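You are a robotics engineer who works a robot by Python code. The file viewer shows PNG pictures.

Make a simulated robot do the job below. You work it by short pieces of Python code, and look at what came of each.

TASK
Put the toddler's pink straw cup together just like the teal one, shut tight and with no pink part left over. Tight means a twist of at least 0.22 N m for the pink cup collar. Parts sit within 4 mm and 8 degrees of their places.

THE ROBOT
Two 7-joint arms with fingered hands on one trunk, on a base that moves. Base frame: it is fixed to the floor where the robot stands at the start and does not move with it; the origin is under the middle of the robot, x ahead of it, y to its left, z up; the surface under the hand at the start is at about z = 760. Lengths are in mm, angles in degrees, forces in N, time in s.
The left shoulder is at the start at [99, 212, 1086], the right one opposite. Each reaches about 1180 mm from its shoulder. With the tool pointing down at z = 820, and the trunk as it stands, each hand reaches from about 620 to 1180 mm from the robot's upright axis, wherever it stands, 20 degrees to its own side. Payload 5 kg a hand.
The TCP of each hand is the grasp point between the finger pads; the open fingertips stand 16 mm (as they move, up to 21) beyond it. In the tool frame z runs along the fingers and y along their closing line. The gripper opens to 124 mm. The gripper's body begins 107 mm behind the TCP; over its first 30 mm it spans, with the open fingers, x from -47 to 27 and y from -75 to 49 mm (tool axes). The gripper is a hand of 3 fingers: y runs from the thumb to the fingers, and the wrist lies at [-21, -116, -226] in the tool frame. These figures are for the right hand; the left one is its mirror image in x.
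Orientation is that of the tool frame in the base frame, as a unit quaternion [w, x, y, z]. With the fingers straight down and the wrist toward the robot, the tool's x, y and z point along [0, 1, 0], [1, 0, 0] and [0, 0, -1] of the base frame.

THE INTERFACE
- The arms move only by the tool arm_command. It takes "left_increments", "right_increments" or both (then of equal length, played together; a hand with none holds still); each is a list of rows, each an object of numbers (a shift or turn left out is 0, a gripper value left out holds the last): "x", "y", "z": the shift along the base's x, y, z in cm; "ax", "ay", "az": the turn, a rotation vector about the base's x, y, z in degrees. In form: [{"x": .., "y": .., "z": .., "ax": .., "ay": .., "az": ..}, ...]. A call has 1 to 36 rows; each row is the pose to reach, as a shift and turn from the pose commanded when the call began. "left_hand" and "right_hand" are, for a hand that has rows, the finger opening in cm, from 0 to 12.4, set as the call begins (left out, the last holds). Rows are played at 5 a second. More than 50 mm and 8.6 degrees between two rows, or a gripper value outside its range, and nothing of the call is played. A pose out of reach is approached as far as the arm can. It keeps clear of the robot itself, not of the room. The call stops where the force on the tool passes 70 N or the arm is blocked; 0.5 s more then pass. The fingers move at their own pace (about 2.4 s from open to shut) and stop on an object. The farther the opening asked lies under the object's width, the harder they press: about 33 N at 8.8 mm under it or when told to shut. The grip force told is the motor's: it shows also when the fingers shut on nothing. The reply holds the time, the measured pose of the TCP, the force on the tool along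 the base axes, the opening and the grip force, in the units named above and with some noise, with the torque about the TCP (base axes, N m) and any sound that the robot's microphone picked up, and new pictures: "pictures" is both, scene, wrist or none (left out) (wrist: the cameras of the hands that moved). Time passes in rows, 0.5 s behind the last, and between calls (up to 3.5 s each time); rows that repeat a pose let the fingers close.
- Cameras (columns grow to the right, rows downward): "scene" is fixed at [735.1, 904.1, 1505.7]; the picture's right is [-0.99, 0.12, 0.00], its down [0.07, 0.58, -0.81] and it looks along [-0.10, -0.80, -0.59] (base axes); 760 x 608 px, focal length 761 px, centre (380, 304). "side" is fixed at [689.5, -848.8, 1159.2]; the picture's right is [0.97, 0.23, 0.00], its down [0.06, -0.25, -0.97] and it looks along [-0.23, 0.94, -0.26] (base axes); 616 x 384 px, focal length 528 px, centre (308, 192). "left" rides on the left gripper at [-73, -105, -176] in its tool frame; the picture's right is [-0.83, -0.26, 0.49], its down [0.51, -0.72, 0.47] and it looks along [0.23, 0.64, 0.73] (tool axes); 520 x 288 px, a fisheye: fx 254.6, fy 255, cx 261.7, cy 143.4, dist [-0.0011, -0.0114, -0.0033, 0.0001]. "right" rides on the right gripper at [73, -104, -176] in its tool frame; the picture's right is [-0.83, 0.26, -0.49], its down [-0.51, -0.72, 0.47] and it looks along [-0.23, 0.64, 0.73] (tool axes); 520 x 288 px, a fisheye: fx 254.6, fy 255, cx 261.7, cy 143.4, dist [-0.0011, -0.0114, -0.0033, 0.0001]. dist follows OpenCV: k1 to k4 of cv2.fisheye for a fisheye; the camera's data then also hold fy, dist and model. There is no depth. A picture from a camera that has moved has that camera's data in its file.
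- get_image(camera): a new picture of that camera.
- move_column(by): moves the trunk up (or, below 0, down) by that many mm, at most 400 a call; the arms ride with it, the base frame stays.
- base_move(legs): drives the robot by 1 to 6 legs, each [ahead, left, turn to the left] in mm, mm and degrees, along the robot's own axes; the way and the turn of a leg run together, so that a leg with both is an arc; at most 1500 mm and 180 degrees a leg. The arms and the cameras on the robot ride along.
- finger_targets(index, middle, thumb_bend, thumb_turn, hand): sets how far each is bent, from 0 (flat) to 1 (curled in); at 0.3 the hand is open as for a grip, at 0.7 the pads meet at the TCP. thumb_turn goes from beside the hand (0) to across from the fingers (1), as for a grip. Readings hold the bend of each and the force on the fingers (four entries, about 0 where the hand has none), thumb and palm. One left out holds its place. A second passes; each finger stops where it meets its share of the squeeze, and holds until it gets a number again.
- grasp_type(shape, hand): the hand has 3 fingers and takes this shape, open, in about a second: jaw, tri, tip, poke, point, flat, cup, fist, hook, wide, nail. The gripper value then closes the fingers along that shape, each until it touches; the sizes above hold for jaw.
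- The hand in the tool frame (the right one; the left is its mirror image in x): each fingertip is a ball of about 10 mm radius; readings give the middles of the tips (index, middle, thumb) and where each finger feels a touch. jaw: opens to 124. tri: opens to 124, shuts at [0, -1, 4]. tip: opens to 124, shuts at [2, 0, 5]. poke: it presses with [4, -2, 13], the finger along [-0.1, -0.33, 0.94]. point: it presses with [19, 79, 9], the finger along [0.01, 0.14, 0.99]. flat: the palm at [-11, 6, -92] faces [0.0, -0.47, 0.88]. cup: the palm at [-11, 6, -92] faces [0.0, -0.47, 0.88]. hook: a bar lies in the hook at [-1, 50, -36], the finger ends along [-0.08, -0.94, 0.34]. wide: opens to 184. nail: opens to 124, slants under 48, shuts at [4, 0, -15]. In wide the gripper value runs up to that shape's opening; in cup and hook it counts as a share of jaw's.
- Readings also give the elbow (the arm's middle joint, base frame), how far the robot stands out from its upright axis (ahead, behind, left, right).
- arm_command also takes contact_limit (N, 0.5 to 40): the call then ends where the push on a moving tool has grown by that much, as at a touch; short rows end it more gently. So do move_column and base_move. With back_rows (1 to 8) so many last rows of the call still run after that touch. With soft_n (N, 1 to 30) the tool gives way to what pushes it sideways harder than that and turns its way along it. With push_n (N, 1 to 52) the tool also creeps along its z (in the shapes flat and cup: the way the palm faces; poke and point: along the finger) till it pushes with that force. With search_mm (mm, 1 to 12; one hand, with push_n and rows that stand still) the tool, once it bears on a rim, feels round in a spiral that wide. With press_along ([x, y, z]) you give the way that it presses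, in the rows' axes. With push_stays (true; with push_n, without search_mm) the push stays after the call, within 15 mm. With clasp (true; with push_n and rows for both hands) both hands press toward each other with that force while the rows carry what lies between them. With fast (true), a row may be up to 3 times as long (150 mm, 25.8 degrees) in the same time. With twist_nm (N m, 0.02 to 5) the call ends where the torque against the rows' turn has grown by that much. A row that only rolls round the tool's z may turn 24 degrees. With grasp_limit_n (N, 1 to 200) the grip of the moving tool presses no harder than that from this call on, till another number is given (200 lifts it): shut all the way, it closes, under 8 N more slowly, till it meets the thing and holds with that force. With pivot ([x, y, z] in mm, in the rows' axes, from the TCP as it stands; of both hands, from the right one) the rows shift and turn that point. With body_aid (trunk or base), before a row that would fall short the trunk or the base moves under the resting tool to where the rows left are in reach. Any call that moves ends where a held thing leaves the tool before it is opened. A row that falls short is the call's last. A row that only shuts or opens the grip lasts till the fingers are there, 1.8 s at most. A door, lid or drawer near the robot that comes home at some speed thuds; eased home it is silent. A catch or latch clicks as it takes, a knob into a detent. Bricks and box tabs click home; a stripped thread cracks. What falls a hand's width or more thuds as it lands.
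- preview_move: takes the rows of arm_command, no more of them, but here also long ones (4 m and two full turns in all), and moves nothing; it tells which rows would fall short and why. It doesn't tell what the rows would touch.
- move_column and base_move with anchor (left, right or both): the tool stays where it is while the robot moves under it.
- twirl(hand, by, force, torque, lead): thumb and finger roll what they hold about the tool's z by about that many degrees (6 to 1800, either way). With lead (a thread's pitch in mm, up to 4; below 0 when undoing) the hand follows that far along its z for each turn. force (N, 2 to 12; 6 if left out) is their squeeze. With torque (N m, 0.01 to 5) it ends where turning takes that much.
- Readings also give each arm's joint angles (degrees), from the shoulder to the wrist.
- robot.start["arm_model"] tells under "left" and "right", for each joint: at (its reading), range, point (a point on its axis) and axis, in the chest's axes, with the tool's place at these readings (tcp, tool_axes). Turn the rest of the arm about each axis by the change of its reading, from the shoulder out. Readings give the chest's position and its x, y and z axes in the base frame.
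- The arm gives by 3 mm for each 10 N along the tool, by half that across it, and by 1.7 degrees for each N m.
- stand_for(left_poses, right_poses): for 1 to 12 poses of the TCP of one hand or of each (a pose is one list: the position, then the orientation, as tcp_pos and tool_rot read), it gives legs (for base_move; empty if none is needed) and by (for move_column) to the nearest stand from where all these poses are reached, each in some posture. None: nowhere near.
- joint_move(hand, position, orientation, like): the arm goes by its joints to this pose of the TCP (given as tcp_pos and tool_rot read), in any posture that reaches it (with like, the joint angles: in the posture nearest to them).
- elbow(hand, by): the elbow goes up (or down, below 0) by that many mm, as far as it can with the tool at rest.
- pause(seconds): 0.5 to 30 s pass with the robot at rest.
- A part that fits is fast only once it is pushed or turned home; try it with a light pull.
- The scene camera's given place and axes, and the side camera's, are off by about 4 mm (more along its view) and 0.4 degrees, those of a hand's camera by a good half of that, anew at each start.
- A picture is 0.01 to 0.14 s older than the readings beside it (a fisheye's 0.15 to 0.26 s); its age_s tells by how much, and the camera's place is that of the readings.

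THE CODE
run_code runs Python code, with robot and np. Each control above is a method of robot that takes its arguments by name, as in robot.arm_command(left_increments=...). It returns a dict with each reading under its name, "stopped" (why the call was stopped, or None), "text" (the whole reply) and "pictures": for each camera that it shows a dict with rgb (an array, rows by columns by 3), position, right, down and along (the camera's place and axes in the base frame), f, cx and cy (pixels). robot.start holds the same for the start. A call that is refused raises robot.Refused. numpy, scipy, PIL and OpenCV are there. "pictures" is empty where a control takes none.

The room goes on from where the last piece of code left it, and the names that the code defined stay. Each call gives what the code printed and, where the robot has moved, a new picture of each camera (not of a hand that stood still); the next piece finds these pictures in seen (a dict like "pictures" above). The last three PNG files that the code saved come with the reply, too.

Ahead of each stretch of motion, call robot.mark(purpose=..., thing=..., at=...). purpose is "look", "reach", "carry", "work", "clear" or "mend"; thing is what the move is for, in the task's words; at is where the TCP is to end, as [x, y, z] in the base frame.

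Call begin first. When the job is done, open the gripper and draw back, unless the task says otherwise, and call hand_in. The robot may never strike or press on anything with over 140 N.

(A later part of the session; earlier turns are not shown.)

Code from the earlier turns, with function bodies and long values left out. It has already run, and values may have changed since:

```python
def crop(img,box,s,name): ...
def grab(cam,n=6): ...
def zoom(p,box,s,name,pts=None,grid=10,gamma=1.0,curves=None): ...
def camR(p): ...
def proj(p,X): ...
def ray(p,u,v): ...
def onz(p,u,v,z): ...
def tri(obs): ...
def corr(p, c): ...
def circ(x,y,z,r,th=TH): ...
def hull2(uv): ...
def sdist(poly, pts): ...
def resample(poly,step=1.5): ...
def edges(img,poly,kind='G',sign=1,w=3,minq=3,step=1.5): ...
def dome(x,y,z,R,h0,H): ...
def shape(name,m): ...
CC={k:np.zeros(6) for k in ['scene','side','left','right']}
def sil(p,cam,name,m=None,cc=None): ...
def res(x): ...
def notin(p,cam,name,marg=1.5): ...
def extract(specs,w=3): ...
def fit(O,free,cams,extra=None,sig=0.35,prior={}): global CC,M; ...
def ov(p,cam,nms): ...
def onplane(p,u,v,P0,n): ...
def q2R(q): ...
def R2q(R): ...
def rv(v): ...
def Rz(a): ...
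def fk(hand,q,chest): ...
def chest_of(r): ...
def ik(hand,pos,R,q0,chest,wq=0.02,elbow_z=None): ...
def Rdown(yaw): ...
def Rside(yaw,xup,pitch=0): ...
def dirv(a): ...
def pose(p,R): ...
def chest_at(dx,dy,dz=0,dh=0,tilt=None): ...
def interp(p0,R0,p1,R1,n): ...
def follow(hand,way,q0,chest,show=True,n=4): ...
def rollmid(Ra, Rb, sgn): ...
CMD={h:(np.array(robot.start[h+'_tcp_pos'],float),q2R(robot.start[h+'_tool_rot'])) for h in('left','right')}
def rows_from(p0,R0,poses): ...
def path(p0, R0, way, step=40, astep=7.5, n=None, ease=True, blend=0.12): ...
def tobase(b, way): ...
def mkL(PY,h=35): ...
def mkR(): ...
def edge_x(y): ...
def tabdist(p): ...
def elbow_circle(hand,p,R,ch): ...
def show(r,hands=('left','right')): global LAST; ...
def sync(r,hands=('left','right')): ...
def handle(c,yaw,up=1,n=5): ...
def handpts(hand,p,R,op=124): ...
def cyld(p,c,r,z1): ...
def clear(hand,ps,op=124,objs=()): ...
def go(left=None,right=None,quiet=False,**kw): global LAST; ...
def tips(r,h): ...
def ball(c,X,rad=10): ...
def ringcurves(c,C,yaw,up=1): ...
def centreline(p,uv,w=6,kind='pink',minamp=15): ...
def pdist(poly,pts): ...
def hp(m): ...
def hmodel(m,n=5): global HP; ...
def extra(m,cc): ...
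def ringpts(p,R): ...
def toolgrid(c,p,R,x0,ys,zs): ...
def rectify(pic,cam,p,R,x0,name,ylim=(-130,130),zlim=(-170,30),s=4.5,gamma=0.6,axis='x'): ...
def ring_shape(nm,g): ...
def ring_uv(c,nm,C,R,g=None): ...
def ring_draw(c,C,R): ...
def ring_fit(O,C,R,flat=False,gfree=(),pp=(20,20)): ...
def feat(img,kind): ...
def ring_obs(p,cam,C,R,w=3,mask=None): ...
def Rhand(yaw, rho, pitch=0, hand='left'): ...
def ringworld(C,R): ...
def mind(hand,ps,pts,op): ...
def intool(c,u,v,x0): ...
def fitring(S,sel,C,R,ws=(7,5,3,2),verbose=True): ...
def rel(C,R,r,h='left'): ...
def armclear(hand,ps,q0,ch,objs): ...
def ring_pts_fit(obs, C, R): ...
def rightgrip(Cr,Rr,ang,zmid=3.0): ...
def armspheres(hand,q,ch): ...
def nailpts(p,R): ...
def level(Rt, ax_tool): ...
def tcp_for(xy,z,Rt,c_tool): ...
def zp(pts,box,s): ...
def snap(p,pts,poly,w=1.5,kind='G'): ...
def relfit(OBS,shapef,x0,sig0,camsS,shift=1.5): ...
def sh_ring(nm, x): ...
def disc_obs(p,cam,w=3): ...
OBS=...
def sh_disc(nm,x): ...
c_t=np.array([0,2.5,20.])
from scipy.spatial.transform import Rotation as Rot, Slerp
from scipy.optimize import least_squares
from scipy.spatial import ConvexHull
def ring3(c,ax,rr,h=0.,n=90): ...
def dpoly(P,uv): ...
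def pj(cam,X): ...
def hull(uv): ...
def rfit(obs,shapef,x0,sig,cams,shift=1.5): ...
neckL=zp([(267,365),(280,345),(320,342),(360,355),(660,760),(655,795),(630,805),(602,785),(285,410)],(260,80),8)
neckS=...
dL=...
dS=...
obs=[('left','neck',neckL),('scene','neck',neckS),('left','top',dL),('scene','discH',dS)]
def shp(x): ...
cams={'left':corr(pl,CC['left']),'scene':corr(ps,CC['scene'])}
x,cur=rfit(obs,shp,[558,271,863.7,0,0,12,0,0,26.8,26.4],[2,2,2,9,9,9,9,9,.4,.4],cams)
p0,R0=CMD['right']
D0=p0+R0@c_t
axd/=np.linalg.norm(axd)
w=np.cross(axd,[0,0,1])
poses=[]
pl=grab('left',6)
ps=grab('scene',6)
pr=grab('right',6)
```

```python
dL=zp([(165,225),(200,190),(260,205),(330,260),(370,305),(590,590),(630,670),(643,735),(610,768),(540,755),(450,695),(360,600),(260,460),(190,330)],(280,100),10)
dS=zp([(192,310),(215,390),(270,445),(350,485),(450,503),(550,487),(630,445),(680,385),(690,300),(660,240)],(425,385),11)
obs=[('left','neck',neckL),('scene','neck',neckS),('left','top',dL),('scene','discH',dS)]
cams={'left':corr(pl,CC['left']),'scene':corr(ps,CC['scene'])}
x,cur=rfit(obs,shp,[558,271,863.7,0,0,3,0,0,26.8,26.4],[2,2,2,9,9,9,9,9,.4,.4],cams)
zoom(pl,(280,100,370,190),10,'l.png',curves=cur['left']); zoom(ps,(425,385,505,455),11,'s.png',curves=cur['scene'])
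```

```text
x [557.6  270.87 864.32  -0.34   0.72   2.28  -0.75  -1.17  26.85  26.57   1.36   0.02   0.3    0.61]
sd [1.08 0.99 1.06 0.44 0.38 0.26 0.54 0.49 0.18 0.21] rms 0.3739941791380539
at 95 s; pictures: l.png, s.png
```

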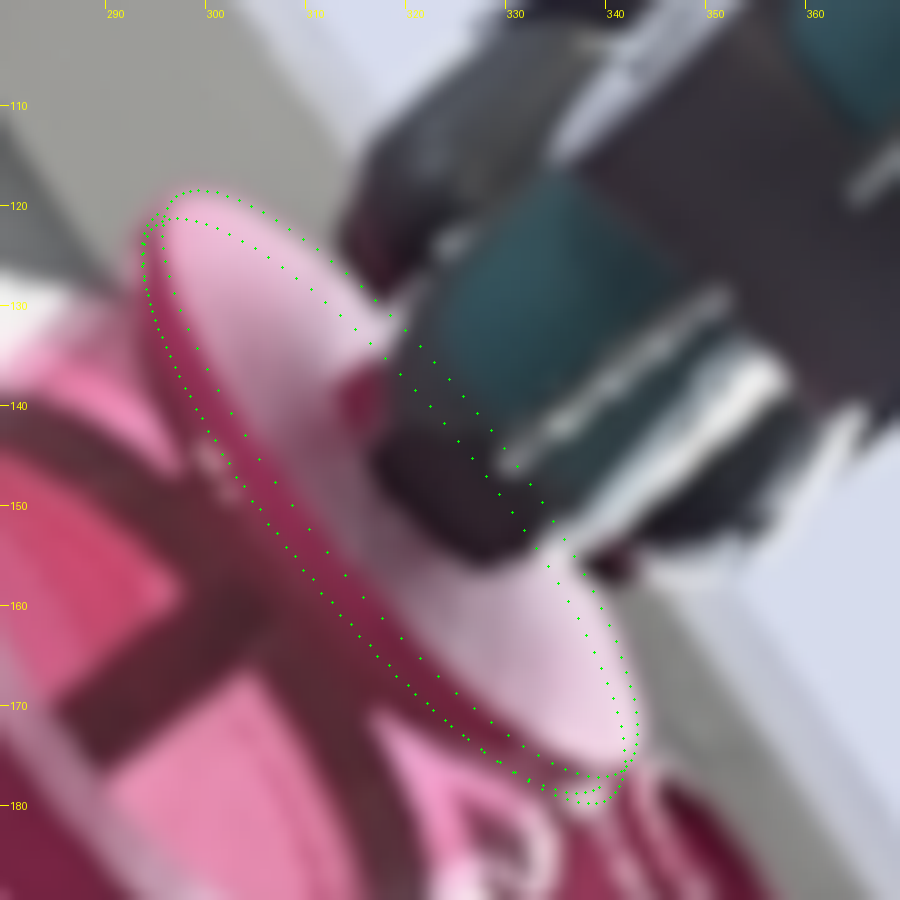

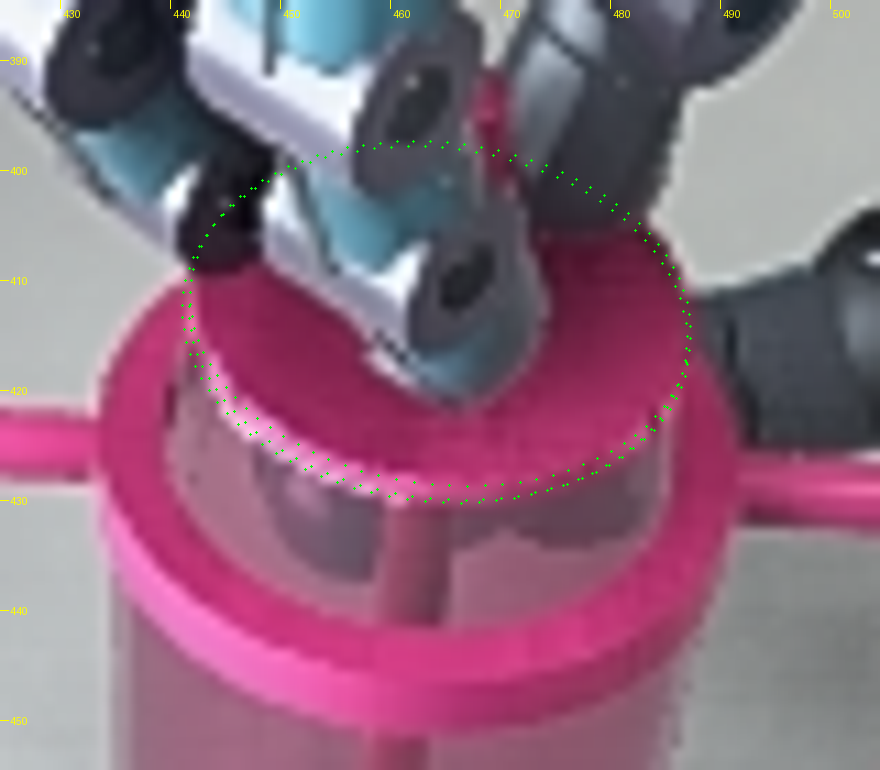

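```python
p0,R0=CMD['right']
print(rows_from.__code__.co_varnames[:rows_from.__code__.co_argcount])
N=np.array([557.6,270.9,864.3]); COL=np.array([846.3,288.8,760.])
def prev(poses):
    rows=[]
    for p,R in poses:
        d=(np.array(p)-p0)/10; w=np.degrees(Rot.from_matrix(R@R0.T).as_rotvec())
        rows.append(dict(x=d[0],y=d[1],z=d[2],ax=w[0],ay=w[1],az=w[2]))
    rr=robot.preview_move(right_increments=rows); print(rr['text'][:900]); return rr
ps_=[(p0+[0,0,50],R0),(COL+[0,0,110],Rdown(70)),(COL+[0,0,22],Rdown(70)),(COL+[0,0,170],Rdown(80)),(N+[0,0,70],Rdown(130))]+[(N+[0,0,5],Rdown(y)) for y in range(130,-101,-15)]
rr=prev(ps_)
```

```text
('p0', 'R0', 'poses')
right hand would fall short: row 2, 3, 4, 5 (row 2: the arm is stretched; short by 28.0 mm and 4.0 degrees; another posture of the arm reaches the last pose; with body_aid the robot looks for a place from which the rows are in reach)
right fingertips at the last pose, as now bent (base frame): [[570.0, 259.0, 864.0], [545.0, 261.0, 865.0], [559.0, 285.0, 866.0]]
at 95 s; pictures: scene, side
```

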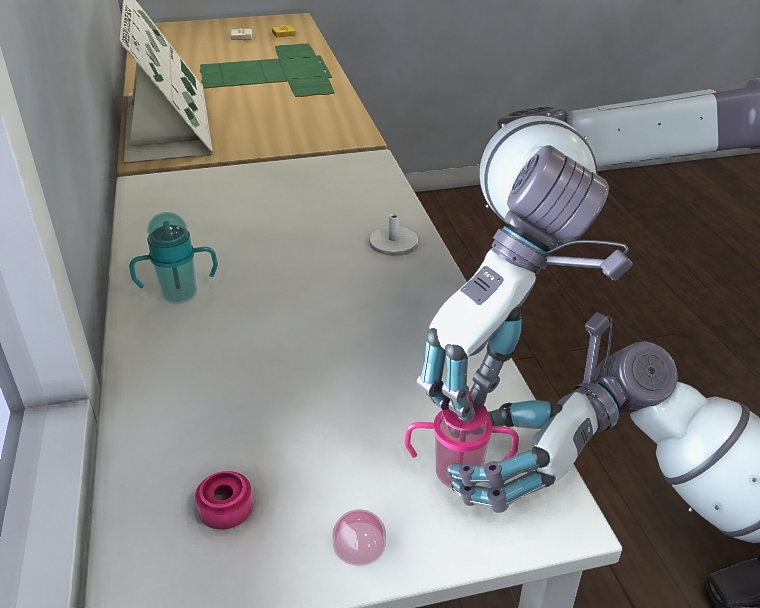

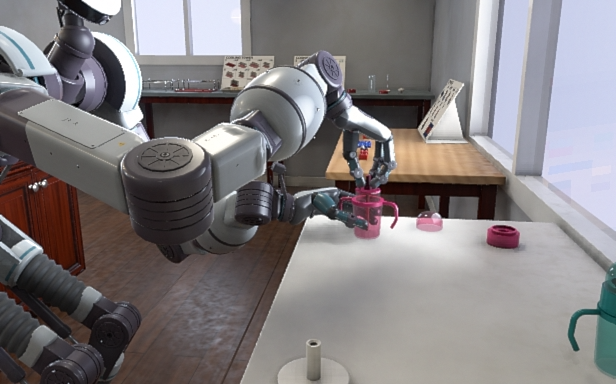

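```python
ps_=[(p0+[0,0,50],R0),(COL+[-20,0,90],Rdown(25)),(COL+[0,0,22],Rdown(25)),(COL+[-10,0,80],Rdown(25)),(COL+[-90,-5,150],Rdown(40)),(COL+[-180,-10,175],Rdown(70)),(N+[0,0,70],Rdown(110))]+[(N+[0,0,5],Rdown(y)) for y in range(110,-101,-15)]
rr=prev(ps_)
```

```text
every row is in reach
right fingertips at the last pose, as now bent (base frame): [[568.0, 258.0, 864.0], [544.0, 262.0, 865.0], [560.0, 285.0, 866.0]]
at 95 s; pictures: scene, side
```

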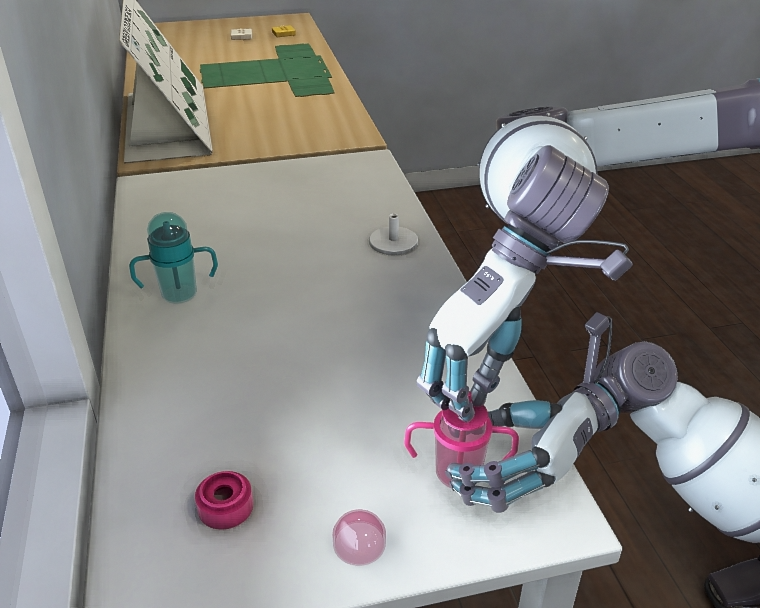

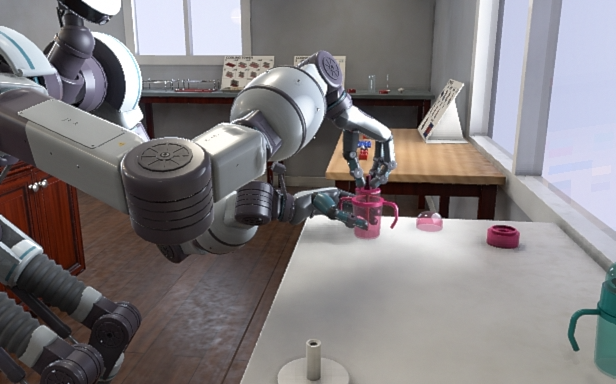

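```python
p0,R0=CMD['right']
up=[(p0+np.array([0,0,dz]),R0) for dz in (0.5,2,5,12,24,40)]
tgt=COL+np.array([-1,0,72.])
rest=path(up[-1][0],R0,[(p0+np.array([40,3,56]),Rdown(25)),(COL+np.array([-70,-3,135]),Rdown(25)),(tgt,Rdown(25))],step=40)
poses=up+rest+[rest[-1]]
print(len(poses)); print(np.round([p for p,_ in poses],0))
```

```text
18
[[554. 269. 887.]
 [554. 269. 888.]
 [554. 269. 892.]
 [554. 269. 898.]
 [554. 269. 910.]
 [554. 269. 926.]
 [570. 270. 932.]
 [603. 273. 938.]
 [636. 275. 932.]
 [668. 278. 923.]
 [701. 280. 915.]
 [734. 283. 906.]
 [766. 285. 896.]
 [794. 287. 878.]
 [819. 288. 856.]
 [837. 288. 840.]
 [845. 289. 832.]
 [845. 289. 832.]]
at 95 s; pictures: none, as the robot has not moved
```

```python
robot.mark(purpose='reach',thing='pink cup collar',at=[float(v) for v in COL+[0,0,22]])
r=go(right=poses,right_hand=8.4,grasp_limit_n=15)
pl=grab('left',6); ps=grab('scene',6); pr=grab('right',6); pd=grab('side',6)
zoom(pl,(270,80,380,200),8,'l.png'); zoom(ps,(400,370,530,490),6,'s.png'); zoom(pr,(120,110,330,288),4,'r.png')
```

```text
right meas-cmd [0.2 0.8 1.3] [0.   0.   0.07]
stopped: None t 100.5
   right_tcp_pos: [845.5, 289.6, 833.3]
   right_tool_rot: [0.0, 0.537, 0.844, 0.0]
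   right_contact_force: [-0.4, 0.7, -0.8]
   right_torque: [0.0, 0.0, -0.02]
   right_width: 84.5
   right_grasp_force: 0.1
   right_shape: tri
   right_bend: [0.43, 0.43, 0.43, 0.99]
   right_finger forces: [0.1, 0.1, 0.1, 0.1, 0.1, 0.0]
   right_fingertips: [[12.8, 52.5, 4.3], [-11.7, 52.0, 5.4], [-0.3, -52.6, 4.9]]
   right_joint angles: [116.5, 3.2, -63.6, 35.6, 56.1, -60.3, 11.8]
   right_elbow: [372.2, -8.5, 1022.6]
   right joints allow a turn about the tool's z of: [50.0, -20.0]
   robot x, y, heading: [-223.7, 127.3, 6.7]
   chest position: [-139.6, 139.9, 1099.7]
at 100 s; pictures: scene, right, side, l.png, s.png, r.png
```

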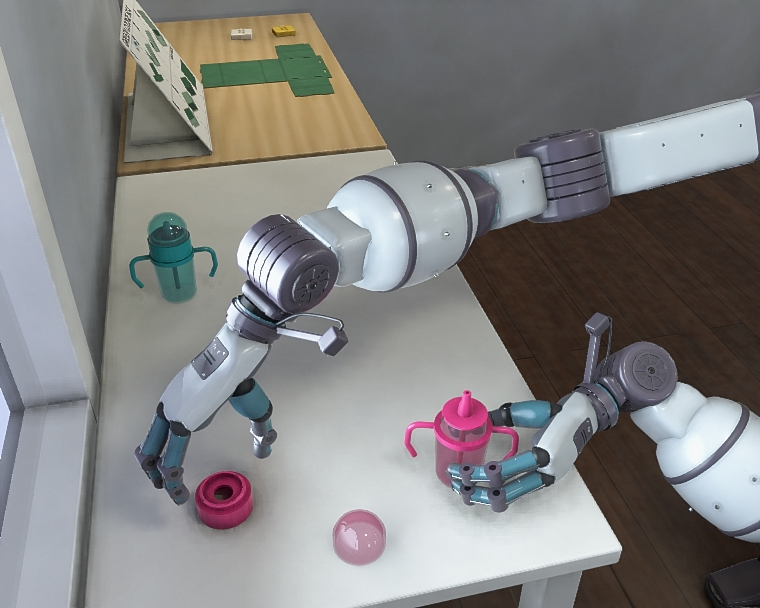

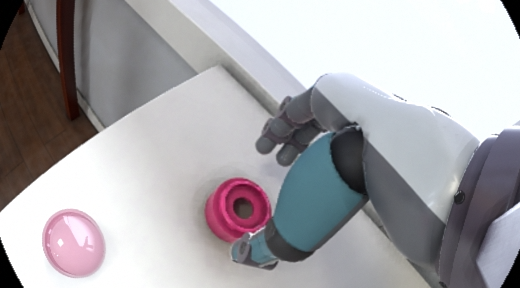

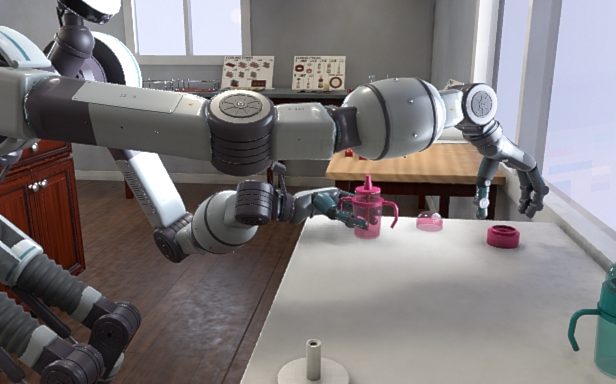

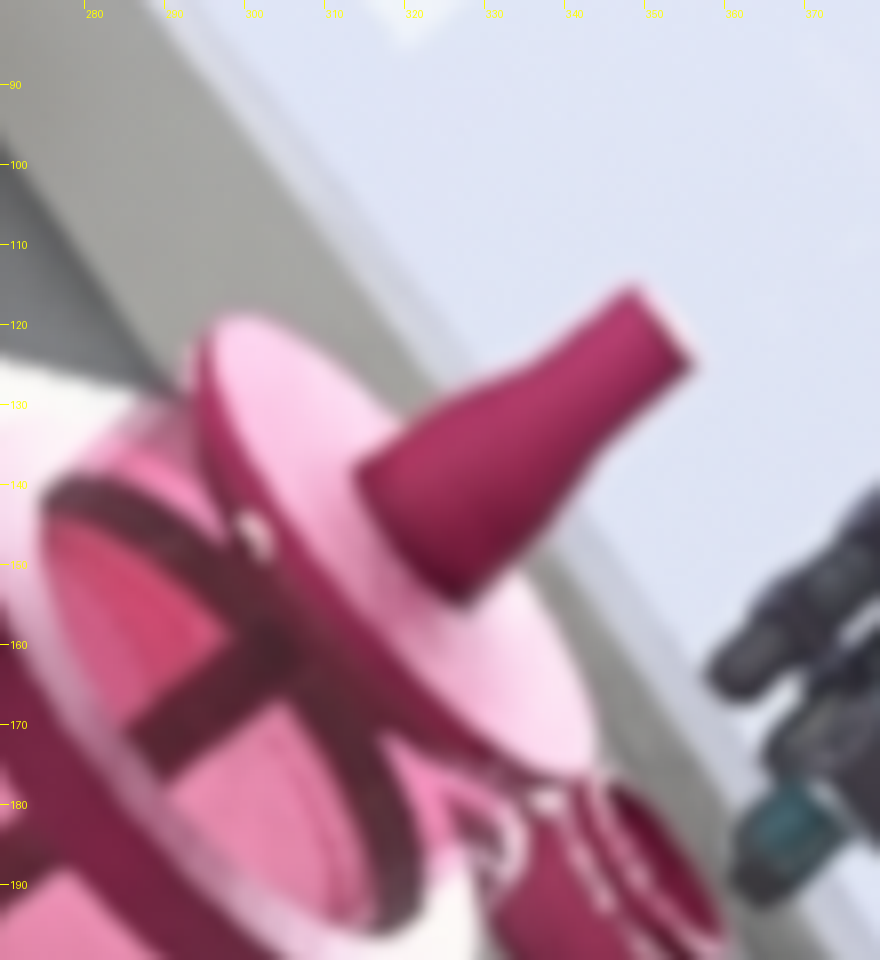

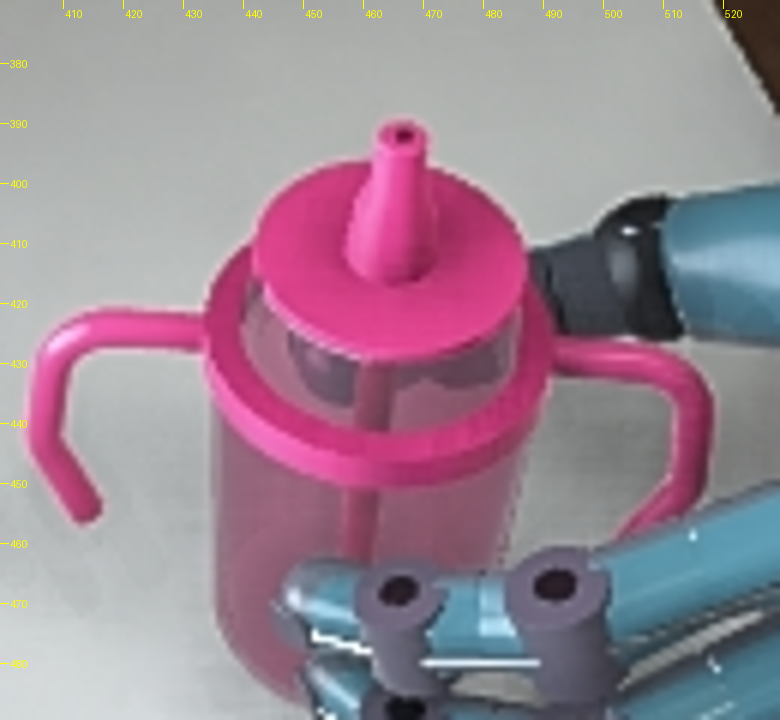

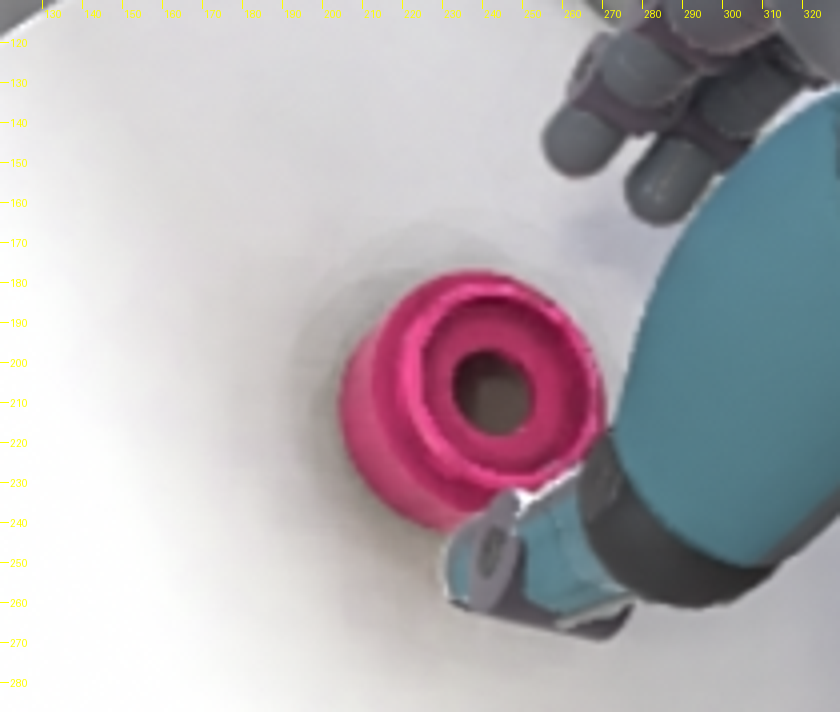

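```python
cr=corr(pr,CC['right']); cs=corr(ps,CC['scene']); cd=corr(pd,CC['side']); cl=corr(pl,CC['left'])
def colcur(cam,x,y,z0,R=32.2,H=26.5,rl=26,hl=30.5):
    return [pj(cam,ring3([x,y,z0+h],[0,0,1],rr)) for rr,h in [(R,0),(R,H),(rl,hl),(11.5,H)]]
zoom(pr,(195,165,285,255),10,'r.png',curves=colcur(cr,846.3,288.8,760))
zoom(ps,(185,460,265,540),10,'s.png',curves=colcur(cs,846.3,288.8,760))
zoom(pd,(475,212,530,257),14,'d.png',curves=colcur(cd,846.3,288.8,760))
```

```text
at 100 s; pictures: r.png, s.png, d.png
```

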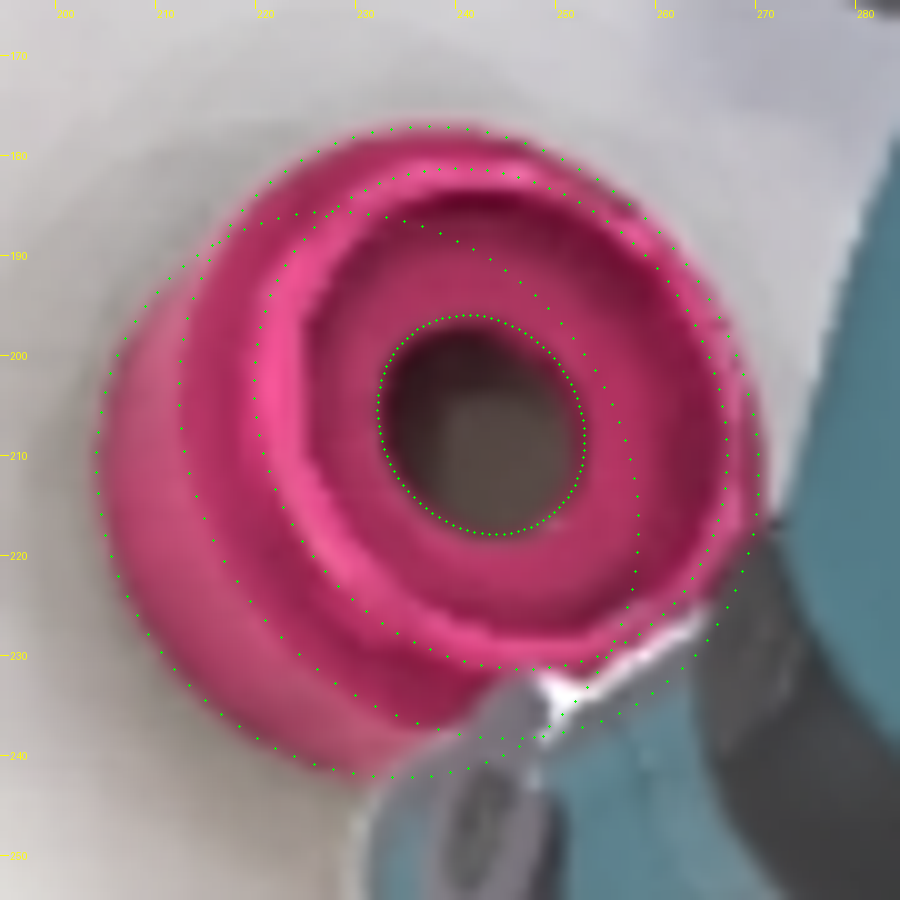

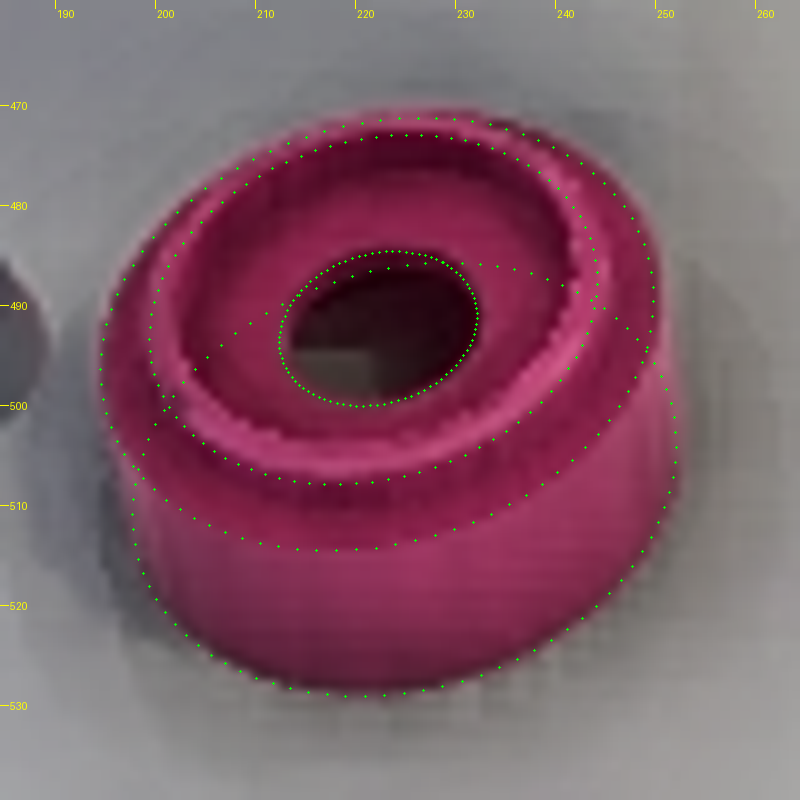

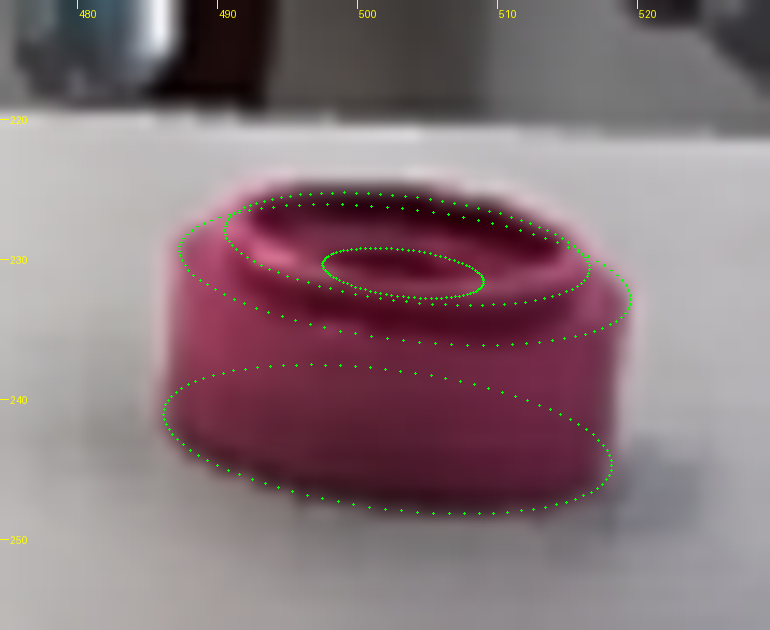

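```python
p0,R0=CMD['right']; Rg=Rdown(25)
want=COL+np.array([0,0,22.])-Rg@np.array([0.3,0.5,0])
cmdp=want-np.array([0.2,0.3,0.3])
poses=[(p0+(cmdp-p0)*s,Rg) for s in (0.25,0.55,0.8,0.95,1,1)]
r=go(right=poses,right_hand=7.6,quiet=True)
m=np.array(r['right_tcp_pos']); e=want-m; print('meas',m,'err',e, r['right_contact_force'],r['stopped'])
if np.abs(e).max()<3 and not r['stopped']:
    pc=CMD['right'][0]+e*0.8
    r=go(right=[(pc,Rg)]*5,right_hand=0,grasp_limit_n=15)
    pr=grab('right',6); ps=grab('scene',6); pd=grab('side',6)
    zoom(pr,(190,110,330,250),6,'r.png'); zoom(ps,(160,430,290,540),7,'s.png'); zoom(pd,(465,190,545,260),11,'d.png')
```

```text
right meas-cmd [-1.   1.  -0.5] [0.   0.   0.07]
meas [844.8 289.  781.2] err [ 1.17 -0.68  0.8 ] [1.4, 0.5, -1.2] None
right meas-cmd [0.5 0.6 0.5] [0.   0.   0.07]
stopped: None t 103.2
   right_tcp_pos: [847.2, 288.1, 782.8]
   right_tool_rot: [0.0, 0.537, 0.844, 0.0]
   right_contact_force: [-0.1, -0.3, 0.3]
   right_mean force: [-0.14, 0.17, 0.17]
   right_torque: [-0.03, 0.01, 0.02]
   right_width: 57.6
   right_grasp_force: 14.6
   right_shape: tri
   right_bend: [0.52, 0.52, 0.51, 1.0]
   right_finger forces: [4.9, 5.3, 0.1, 0.0, 10.6, 0.1]
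   right_fingertips: [[11.8, 37.0, 5.1], [-11.7, 38.0, 5.3], [-0.2, -40.7, 3.0]]
   right_touch: [[10.1, 30.2, 4.7], [-8.3, 32.5, 5.3], [-1.4, -33.5, 2.6]]
   right_joint angles: [113.5, 2.5, -63.3, 34.0, 54.7, -56.9, 11.1]
   right_elbow: [367.9, -2.0, 999.2]
   right joints allow a turn about the tool's z of: [50.0, -20.0]
   robot x, y, heading: [-223.7, 127.4, 6.7]
   chest position: [-139.5, 140.1, 1099.7]
at 103 s; pictures: scene, right, side, r.png, s.png, d.png
```

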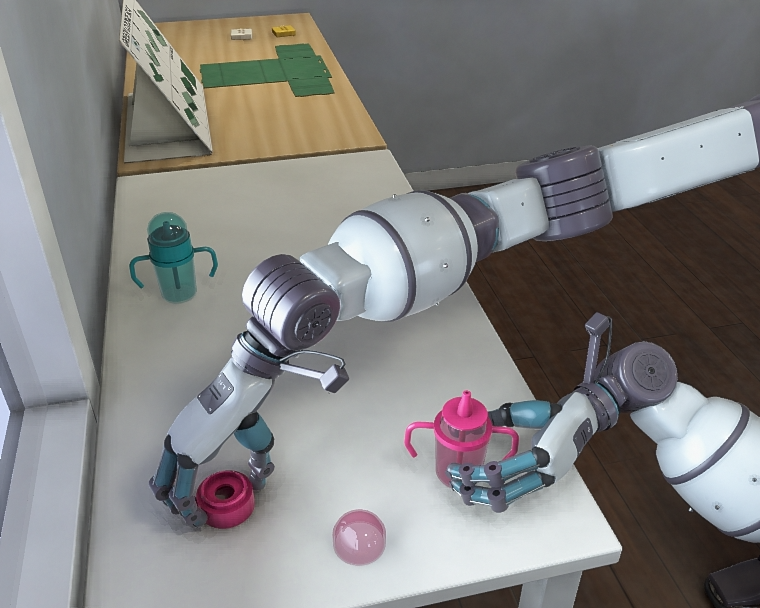

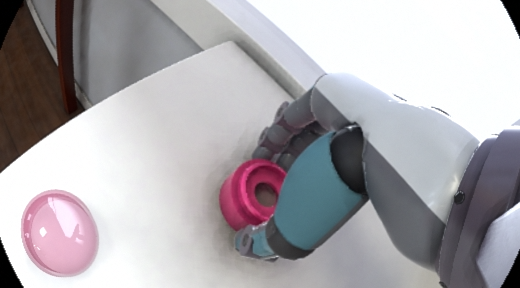

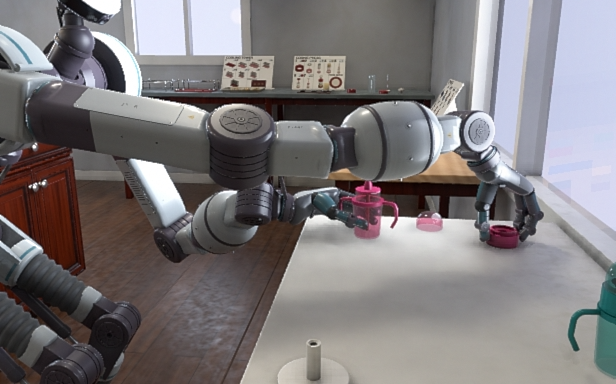

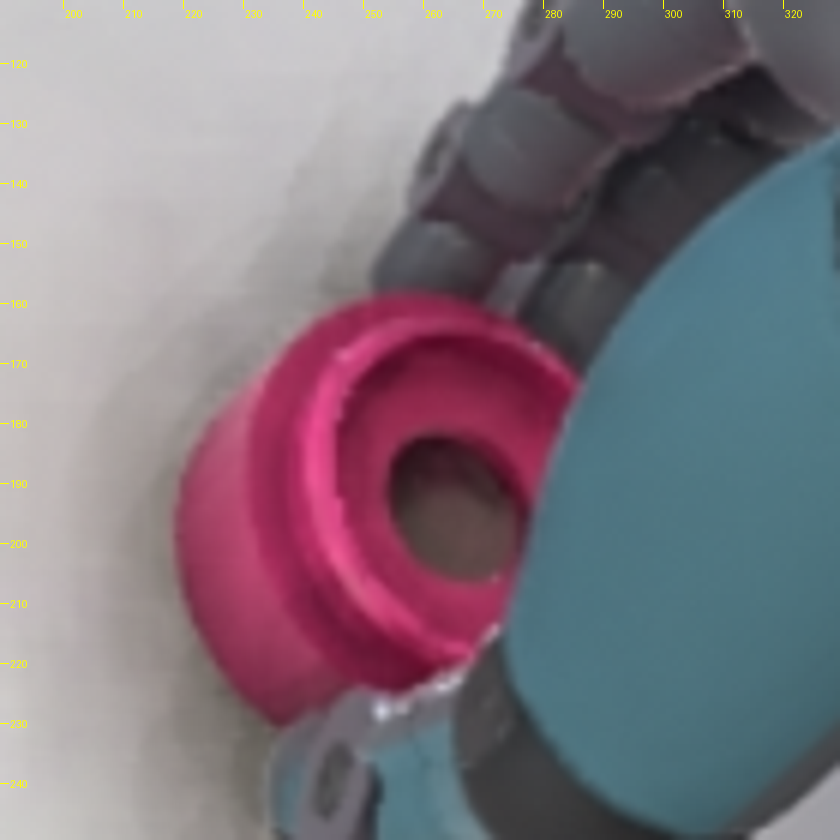

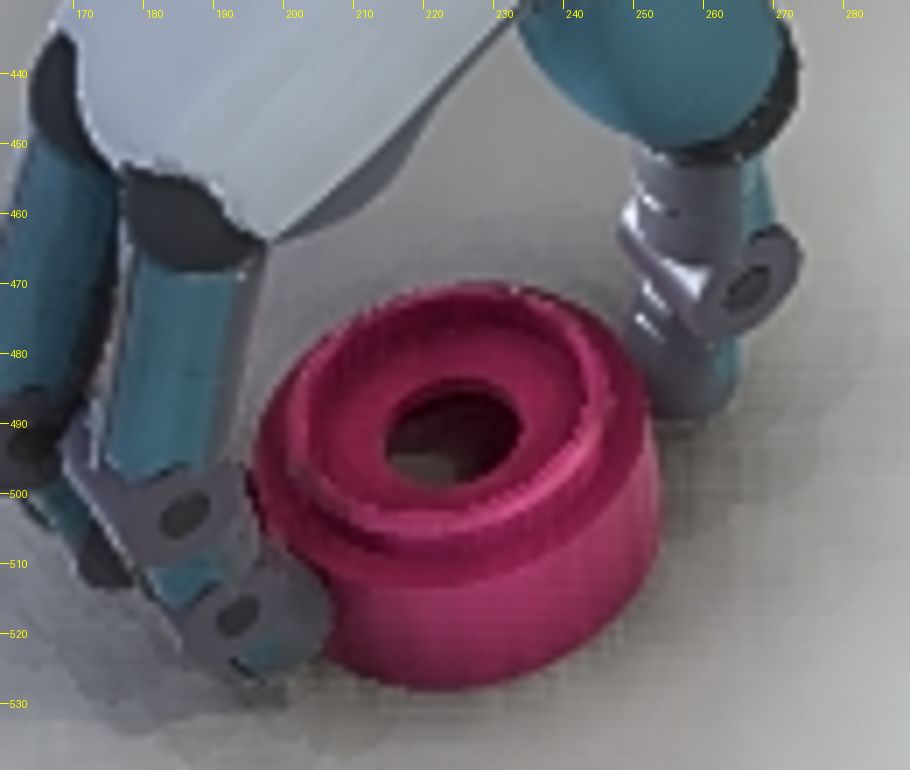

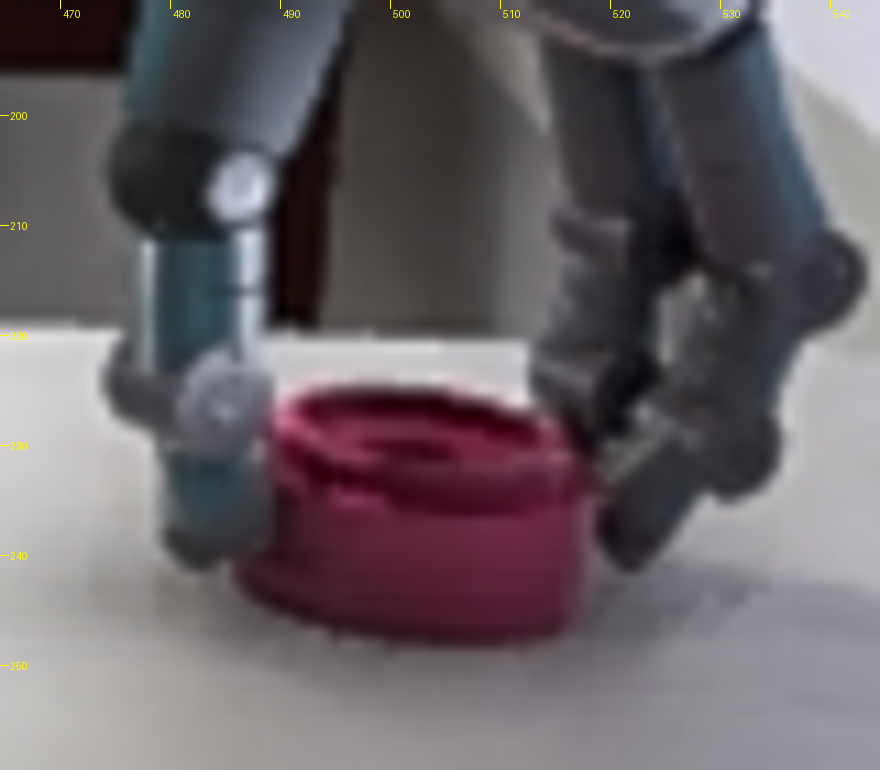

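```python
pr_col0=pr
p0,R0=CMD['right']
c_col=np.array([0,-0.5,22.8])
R110=Rdown(110)
tg=np.array([N[0],N[1],906.])-R110@c_col
first=[(p0+np.array([0,0,6]),R0),(p0+np.array([-1,0,22]),R0)]
rest=path(first[-1][0],R0,[(COL+np.array([-20,0,95]),Rdown(27)),(COL+np.array([-100,-5,165]),Rdown(45)),(COL+np.array([-200,-12,188]),Rdown(78)),(tg+np.array([0,0,10]),R110),(tg,R110)],step=38,astep=7.5)
poses=first+rest+[rest[-1]]*2
print(len(poses)); print(np.round([p for p,_ in poses],0))
robot.mark(purpose='carry',thing='pink cup collar',at=[float(N[0]),float(N[1]),872.])
r=go(right=poses)
pl=grab('left',6); ps=grab('scene',6); pr=grab('right',6); pd=grab('side',6)
zoom(pl,(270,40,420,200),6,'l.png'); zoom(ps,(400,330,530,460),7,'s.png'); zoom(pr,(170,130,310,270),6,'r.png')
```

```text
19
[[847. 287. 788.]
 [846. 287. 804.]
 [839. 288. 821.]
 [822. 288. 852.]
 [798. 287. 879.]
 [771. 285. 902.]
 [744. 284. 921.]
 [721. 282. 930.]
 [699. 281. 936.]
 [678. 279. 941.]
 [657. 278. 945.]
 [637. 276. 946.]
 [617. 275. 945.]
 [597. 274. 943.]
 [578. 273. 940.]
 [564. 272. 934.]
 [557. 271. 929.]
 [557. 271. 929.]
 [557. 271. 929.]]
right meas-cmd [-0.2  0.4 -1.7] [ 0.25 -0.07  0.28]
stopped: None t 107.1
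   right_tcp_pos: [557.2, 271.8, 927.1]
   right_tool_rot: [0.001, -0.176, 0.984, 0.002]
   right_contact_force: [-0.3, 0.7, 0.0]
   right_mean force: [-0.16, 0.03, 0.09]
   right_torque: [0.0, 0.01, -0.01]
   right_width: 55.9
   right_grasp_force: 14.7
   right_shape: tri
   right_bend: [0.52, 0.52, 0.52, 1.0]
   right_finger forces: [6.8, 7.0, 0.1, 0.1, 13.8, 0.0]
   right_fingertips: [[11.8, 37.0, 5.1], [-11.7, 38.0, 5.3], [0.0, -40.8, 3.7]]
   right_touch: [[10.2, 29.5, 4.6], [-9.2, 31.0, 4.5], [0.2, -33.6, 4.3]]
   right_joint angles: [110.1, 19.6, -54.7, 78.4, 96.8, -90.6, -47.8]
   right_elbow: [362.2, -146.6, 984.1]
   right joints allow a turn about the tool's z of: [220.0, -120.0]
   robot x, y, heading: [-223.7, 127.4, 6.7]
   chest position: [-139.2, 139.3, 1099.8]
at 107 s; pictures: scene, right, side, l.png, s.png, r.png
```

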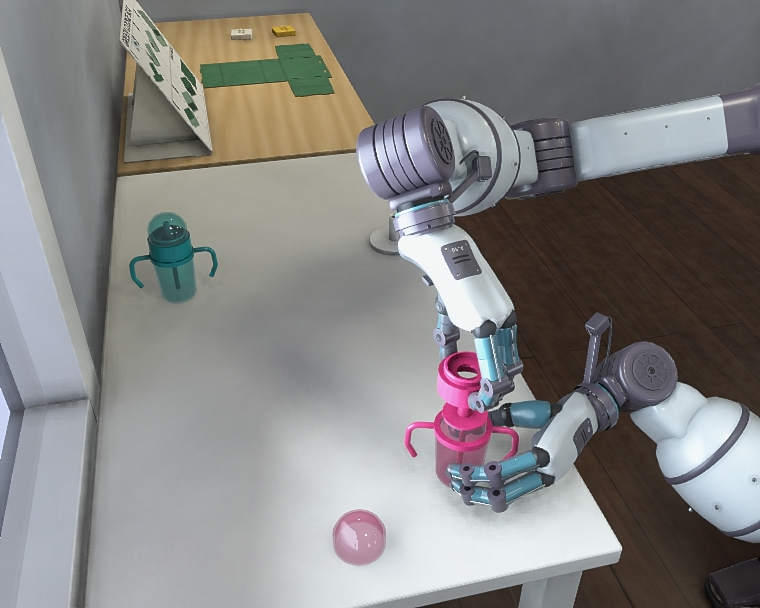

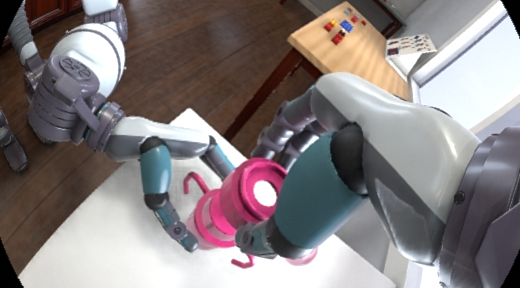

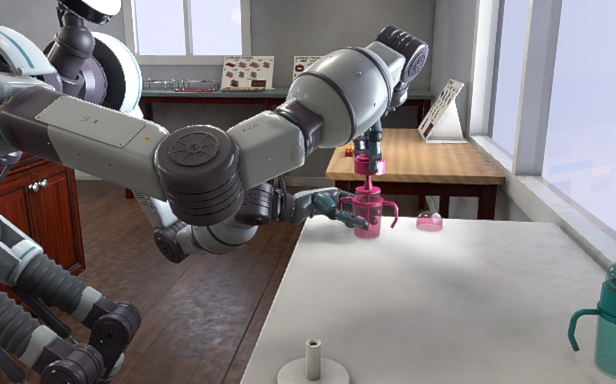

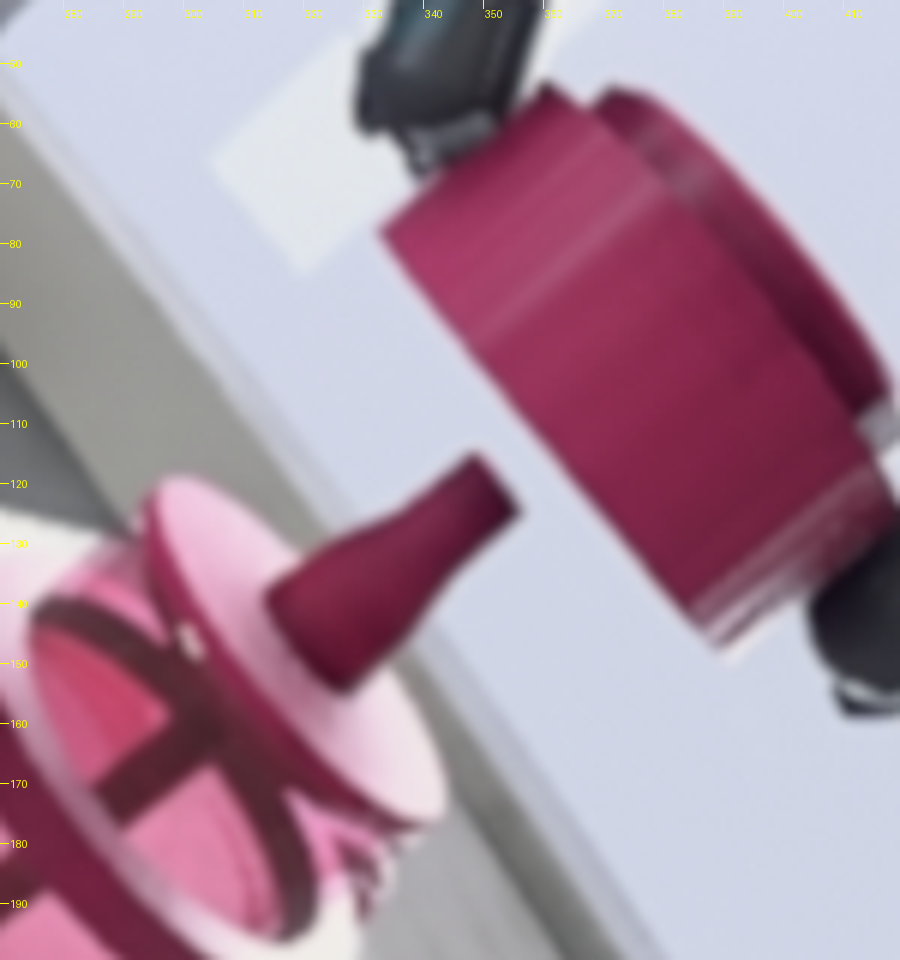

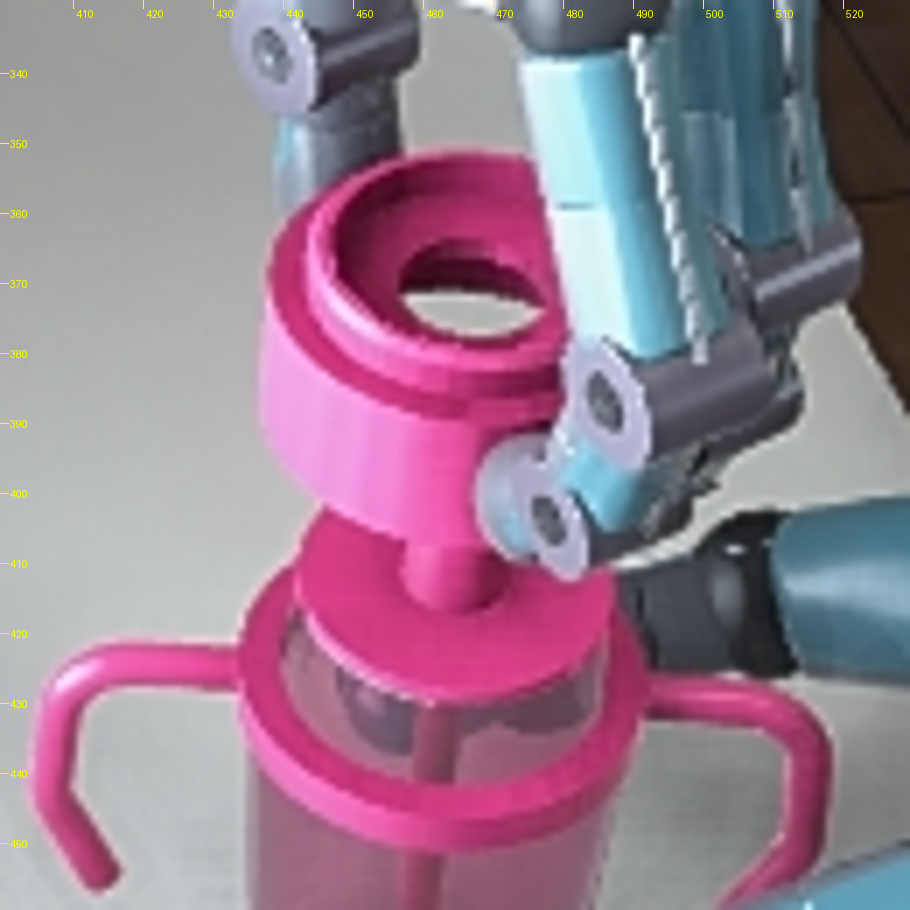

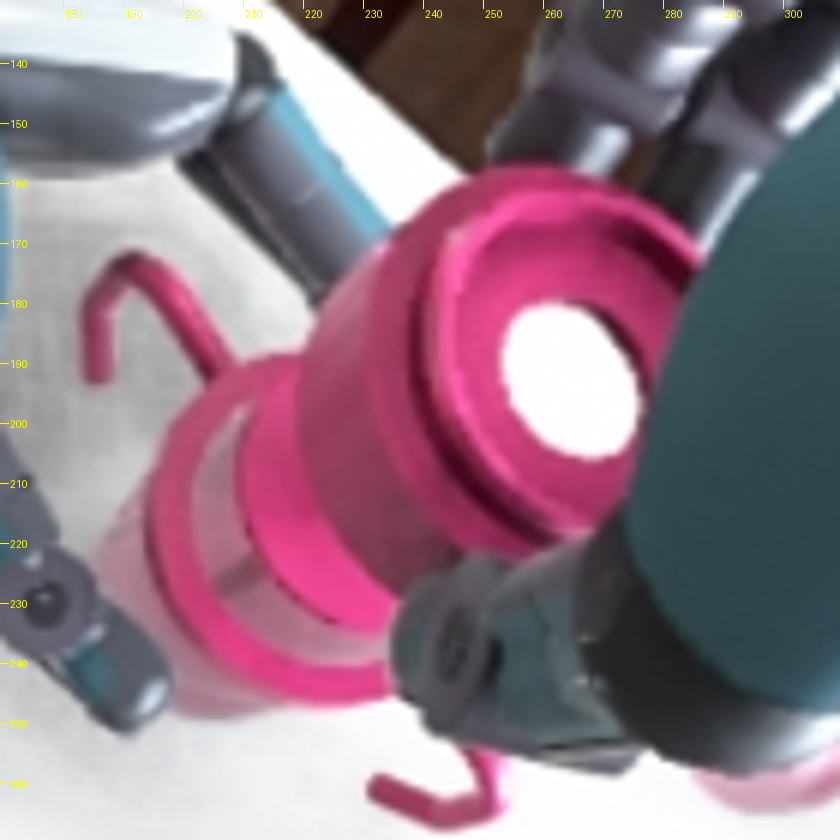

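```python
bL=(270,40); bS=(400,330); bR=(170,130)
colL=zp([(378,233),(440,312),(520,410),(600,508),(680,607),(722,650),(460,160),(547,82),(765,622),(800,592)],bL,6)
colS=zp([(300,212),(272,255),(262,320),(258,400),(275,455),(320,500),(380,532),(440,548)],bS,7)
colR=zp([(540,165),(480,175),(420,212),(370,262),(322,315),(298,400),(305,470),(340,540),(385,590),(610,182)],bR,6)
holeR=zp([(502,360),(520,318),(560,300),(610,315),(640,370),(635,435),(590,458),(540,440),(510,400)],bR,6)
dL=zp([(165,225),(200,190),(260,205),(330,260),(590,590),(630,670),(643,735),(610,768),(540,755),(450,695),(360,600),(260,460),(190,330)],(280,100),10)
dL=zp([(157,500),(180,476),(215,485),(260,520),(405,680),(437,745),(447,795),(425,820),(380,808),(320,765),(255,695),(200,610),(165,545)],bL,6)
dS=zp([(297,570),(300,615),(330,662),(390,695),(460,703),(530,690),(585,655),(613,605),(305,535)],bS,7)
dR=zp([(275,385),(245,425),(237,480),(250,545),(290,600),(340,628),(380,633)],bR,6)
def shp2(x):
    D=np.array(x[:3]); C=D+x[3:6]; ax=[x[6]/57.3,x[7]/57.3,1]; up=[0,0,1]
    return {'top':ring3(D,up,26.5),'discH':np.vstack([ring3(D,up,26.5),ring3(D,up,26.5,-2)]),
            'colH':np.vstack([ring3(C,ax,x[8]),ring3(C,ax,x[8],x[9])]),'hole':ring3(C,ax,11.5,x[9])}
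obs=[('left','top',dL),('scene','discH',dS),('right','discH',dR),('left','colH',colL),('scene','colH',colS),('right','colH',colR),('right','hole',holeR)]
cams={'left':corr(pl,CC['left']),'scene':corr(ps,CC['scene']),'right':corr(pr,CC['right'])}
x,cur=rfit(obs,shp2,[557.6,271,866.6,0,0,38,0,0,32.2,26.5],[2,2,2,9,9,9,9,9,.3,.4],cams)
zoom(pl,(270,40,420,200),6,'l.png',curves=cur['left']); zoom(ps,(400,330,530,460),7,'s.png',curves=cur['scene']); zoom(pr,(170,130,310,270),6,'r.png',curves=cur['right'])
```

```text
x [556.84 270.8  865.21   1.61   0.07  39.47   0.57   0.2   32.04  26.07   2.41  -2.21  -0.43   0.27   0.38  -0.64]
sd [0.86 0.99 1.1  0.39 0.36 0.39 0.66 0.5  0.21 0.44] rms 0.47643710645145093
at 107 s; pictures: l.png, s.png, r.png
```

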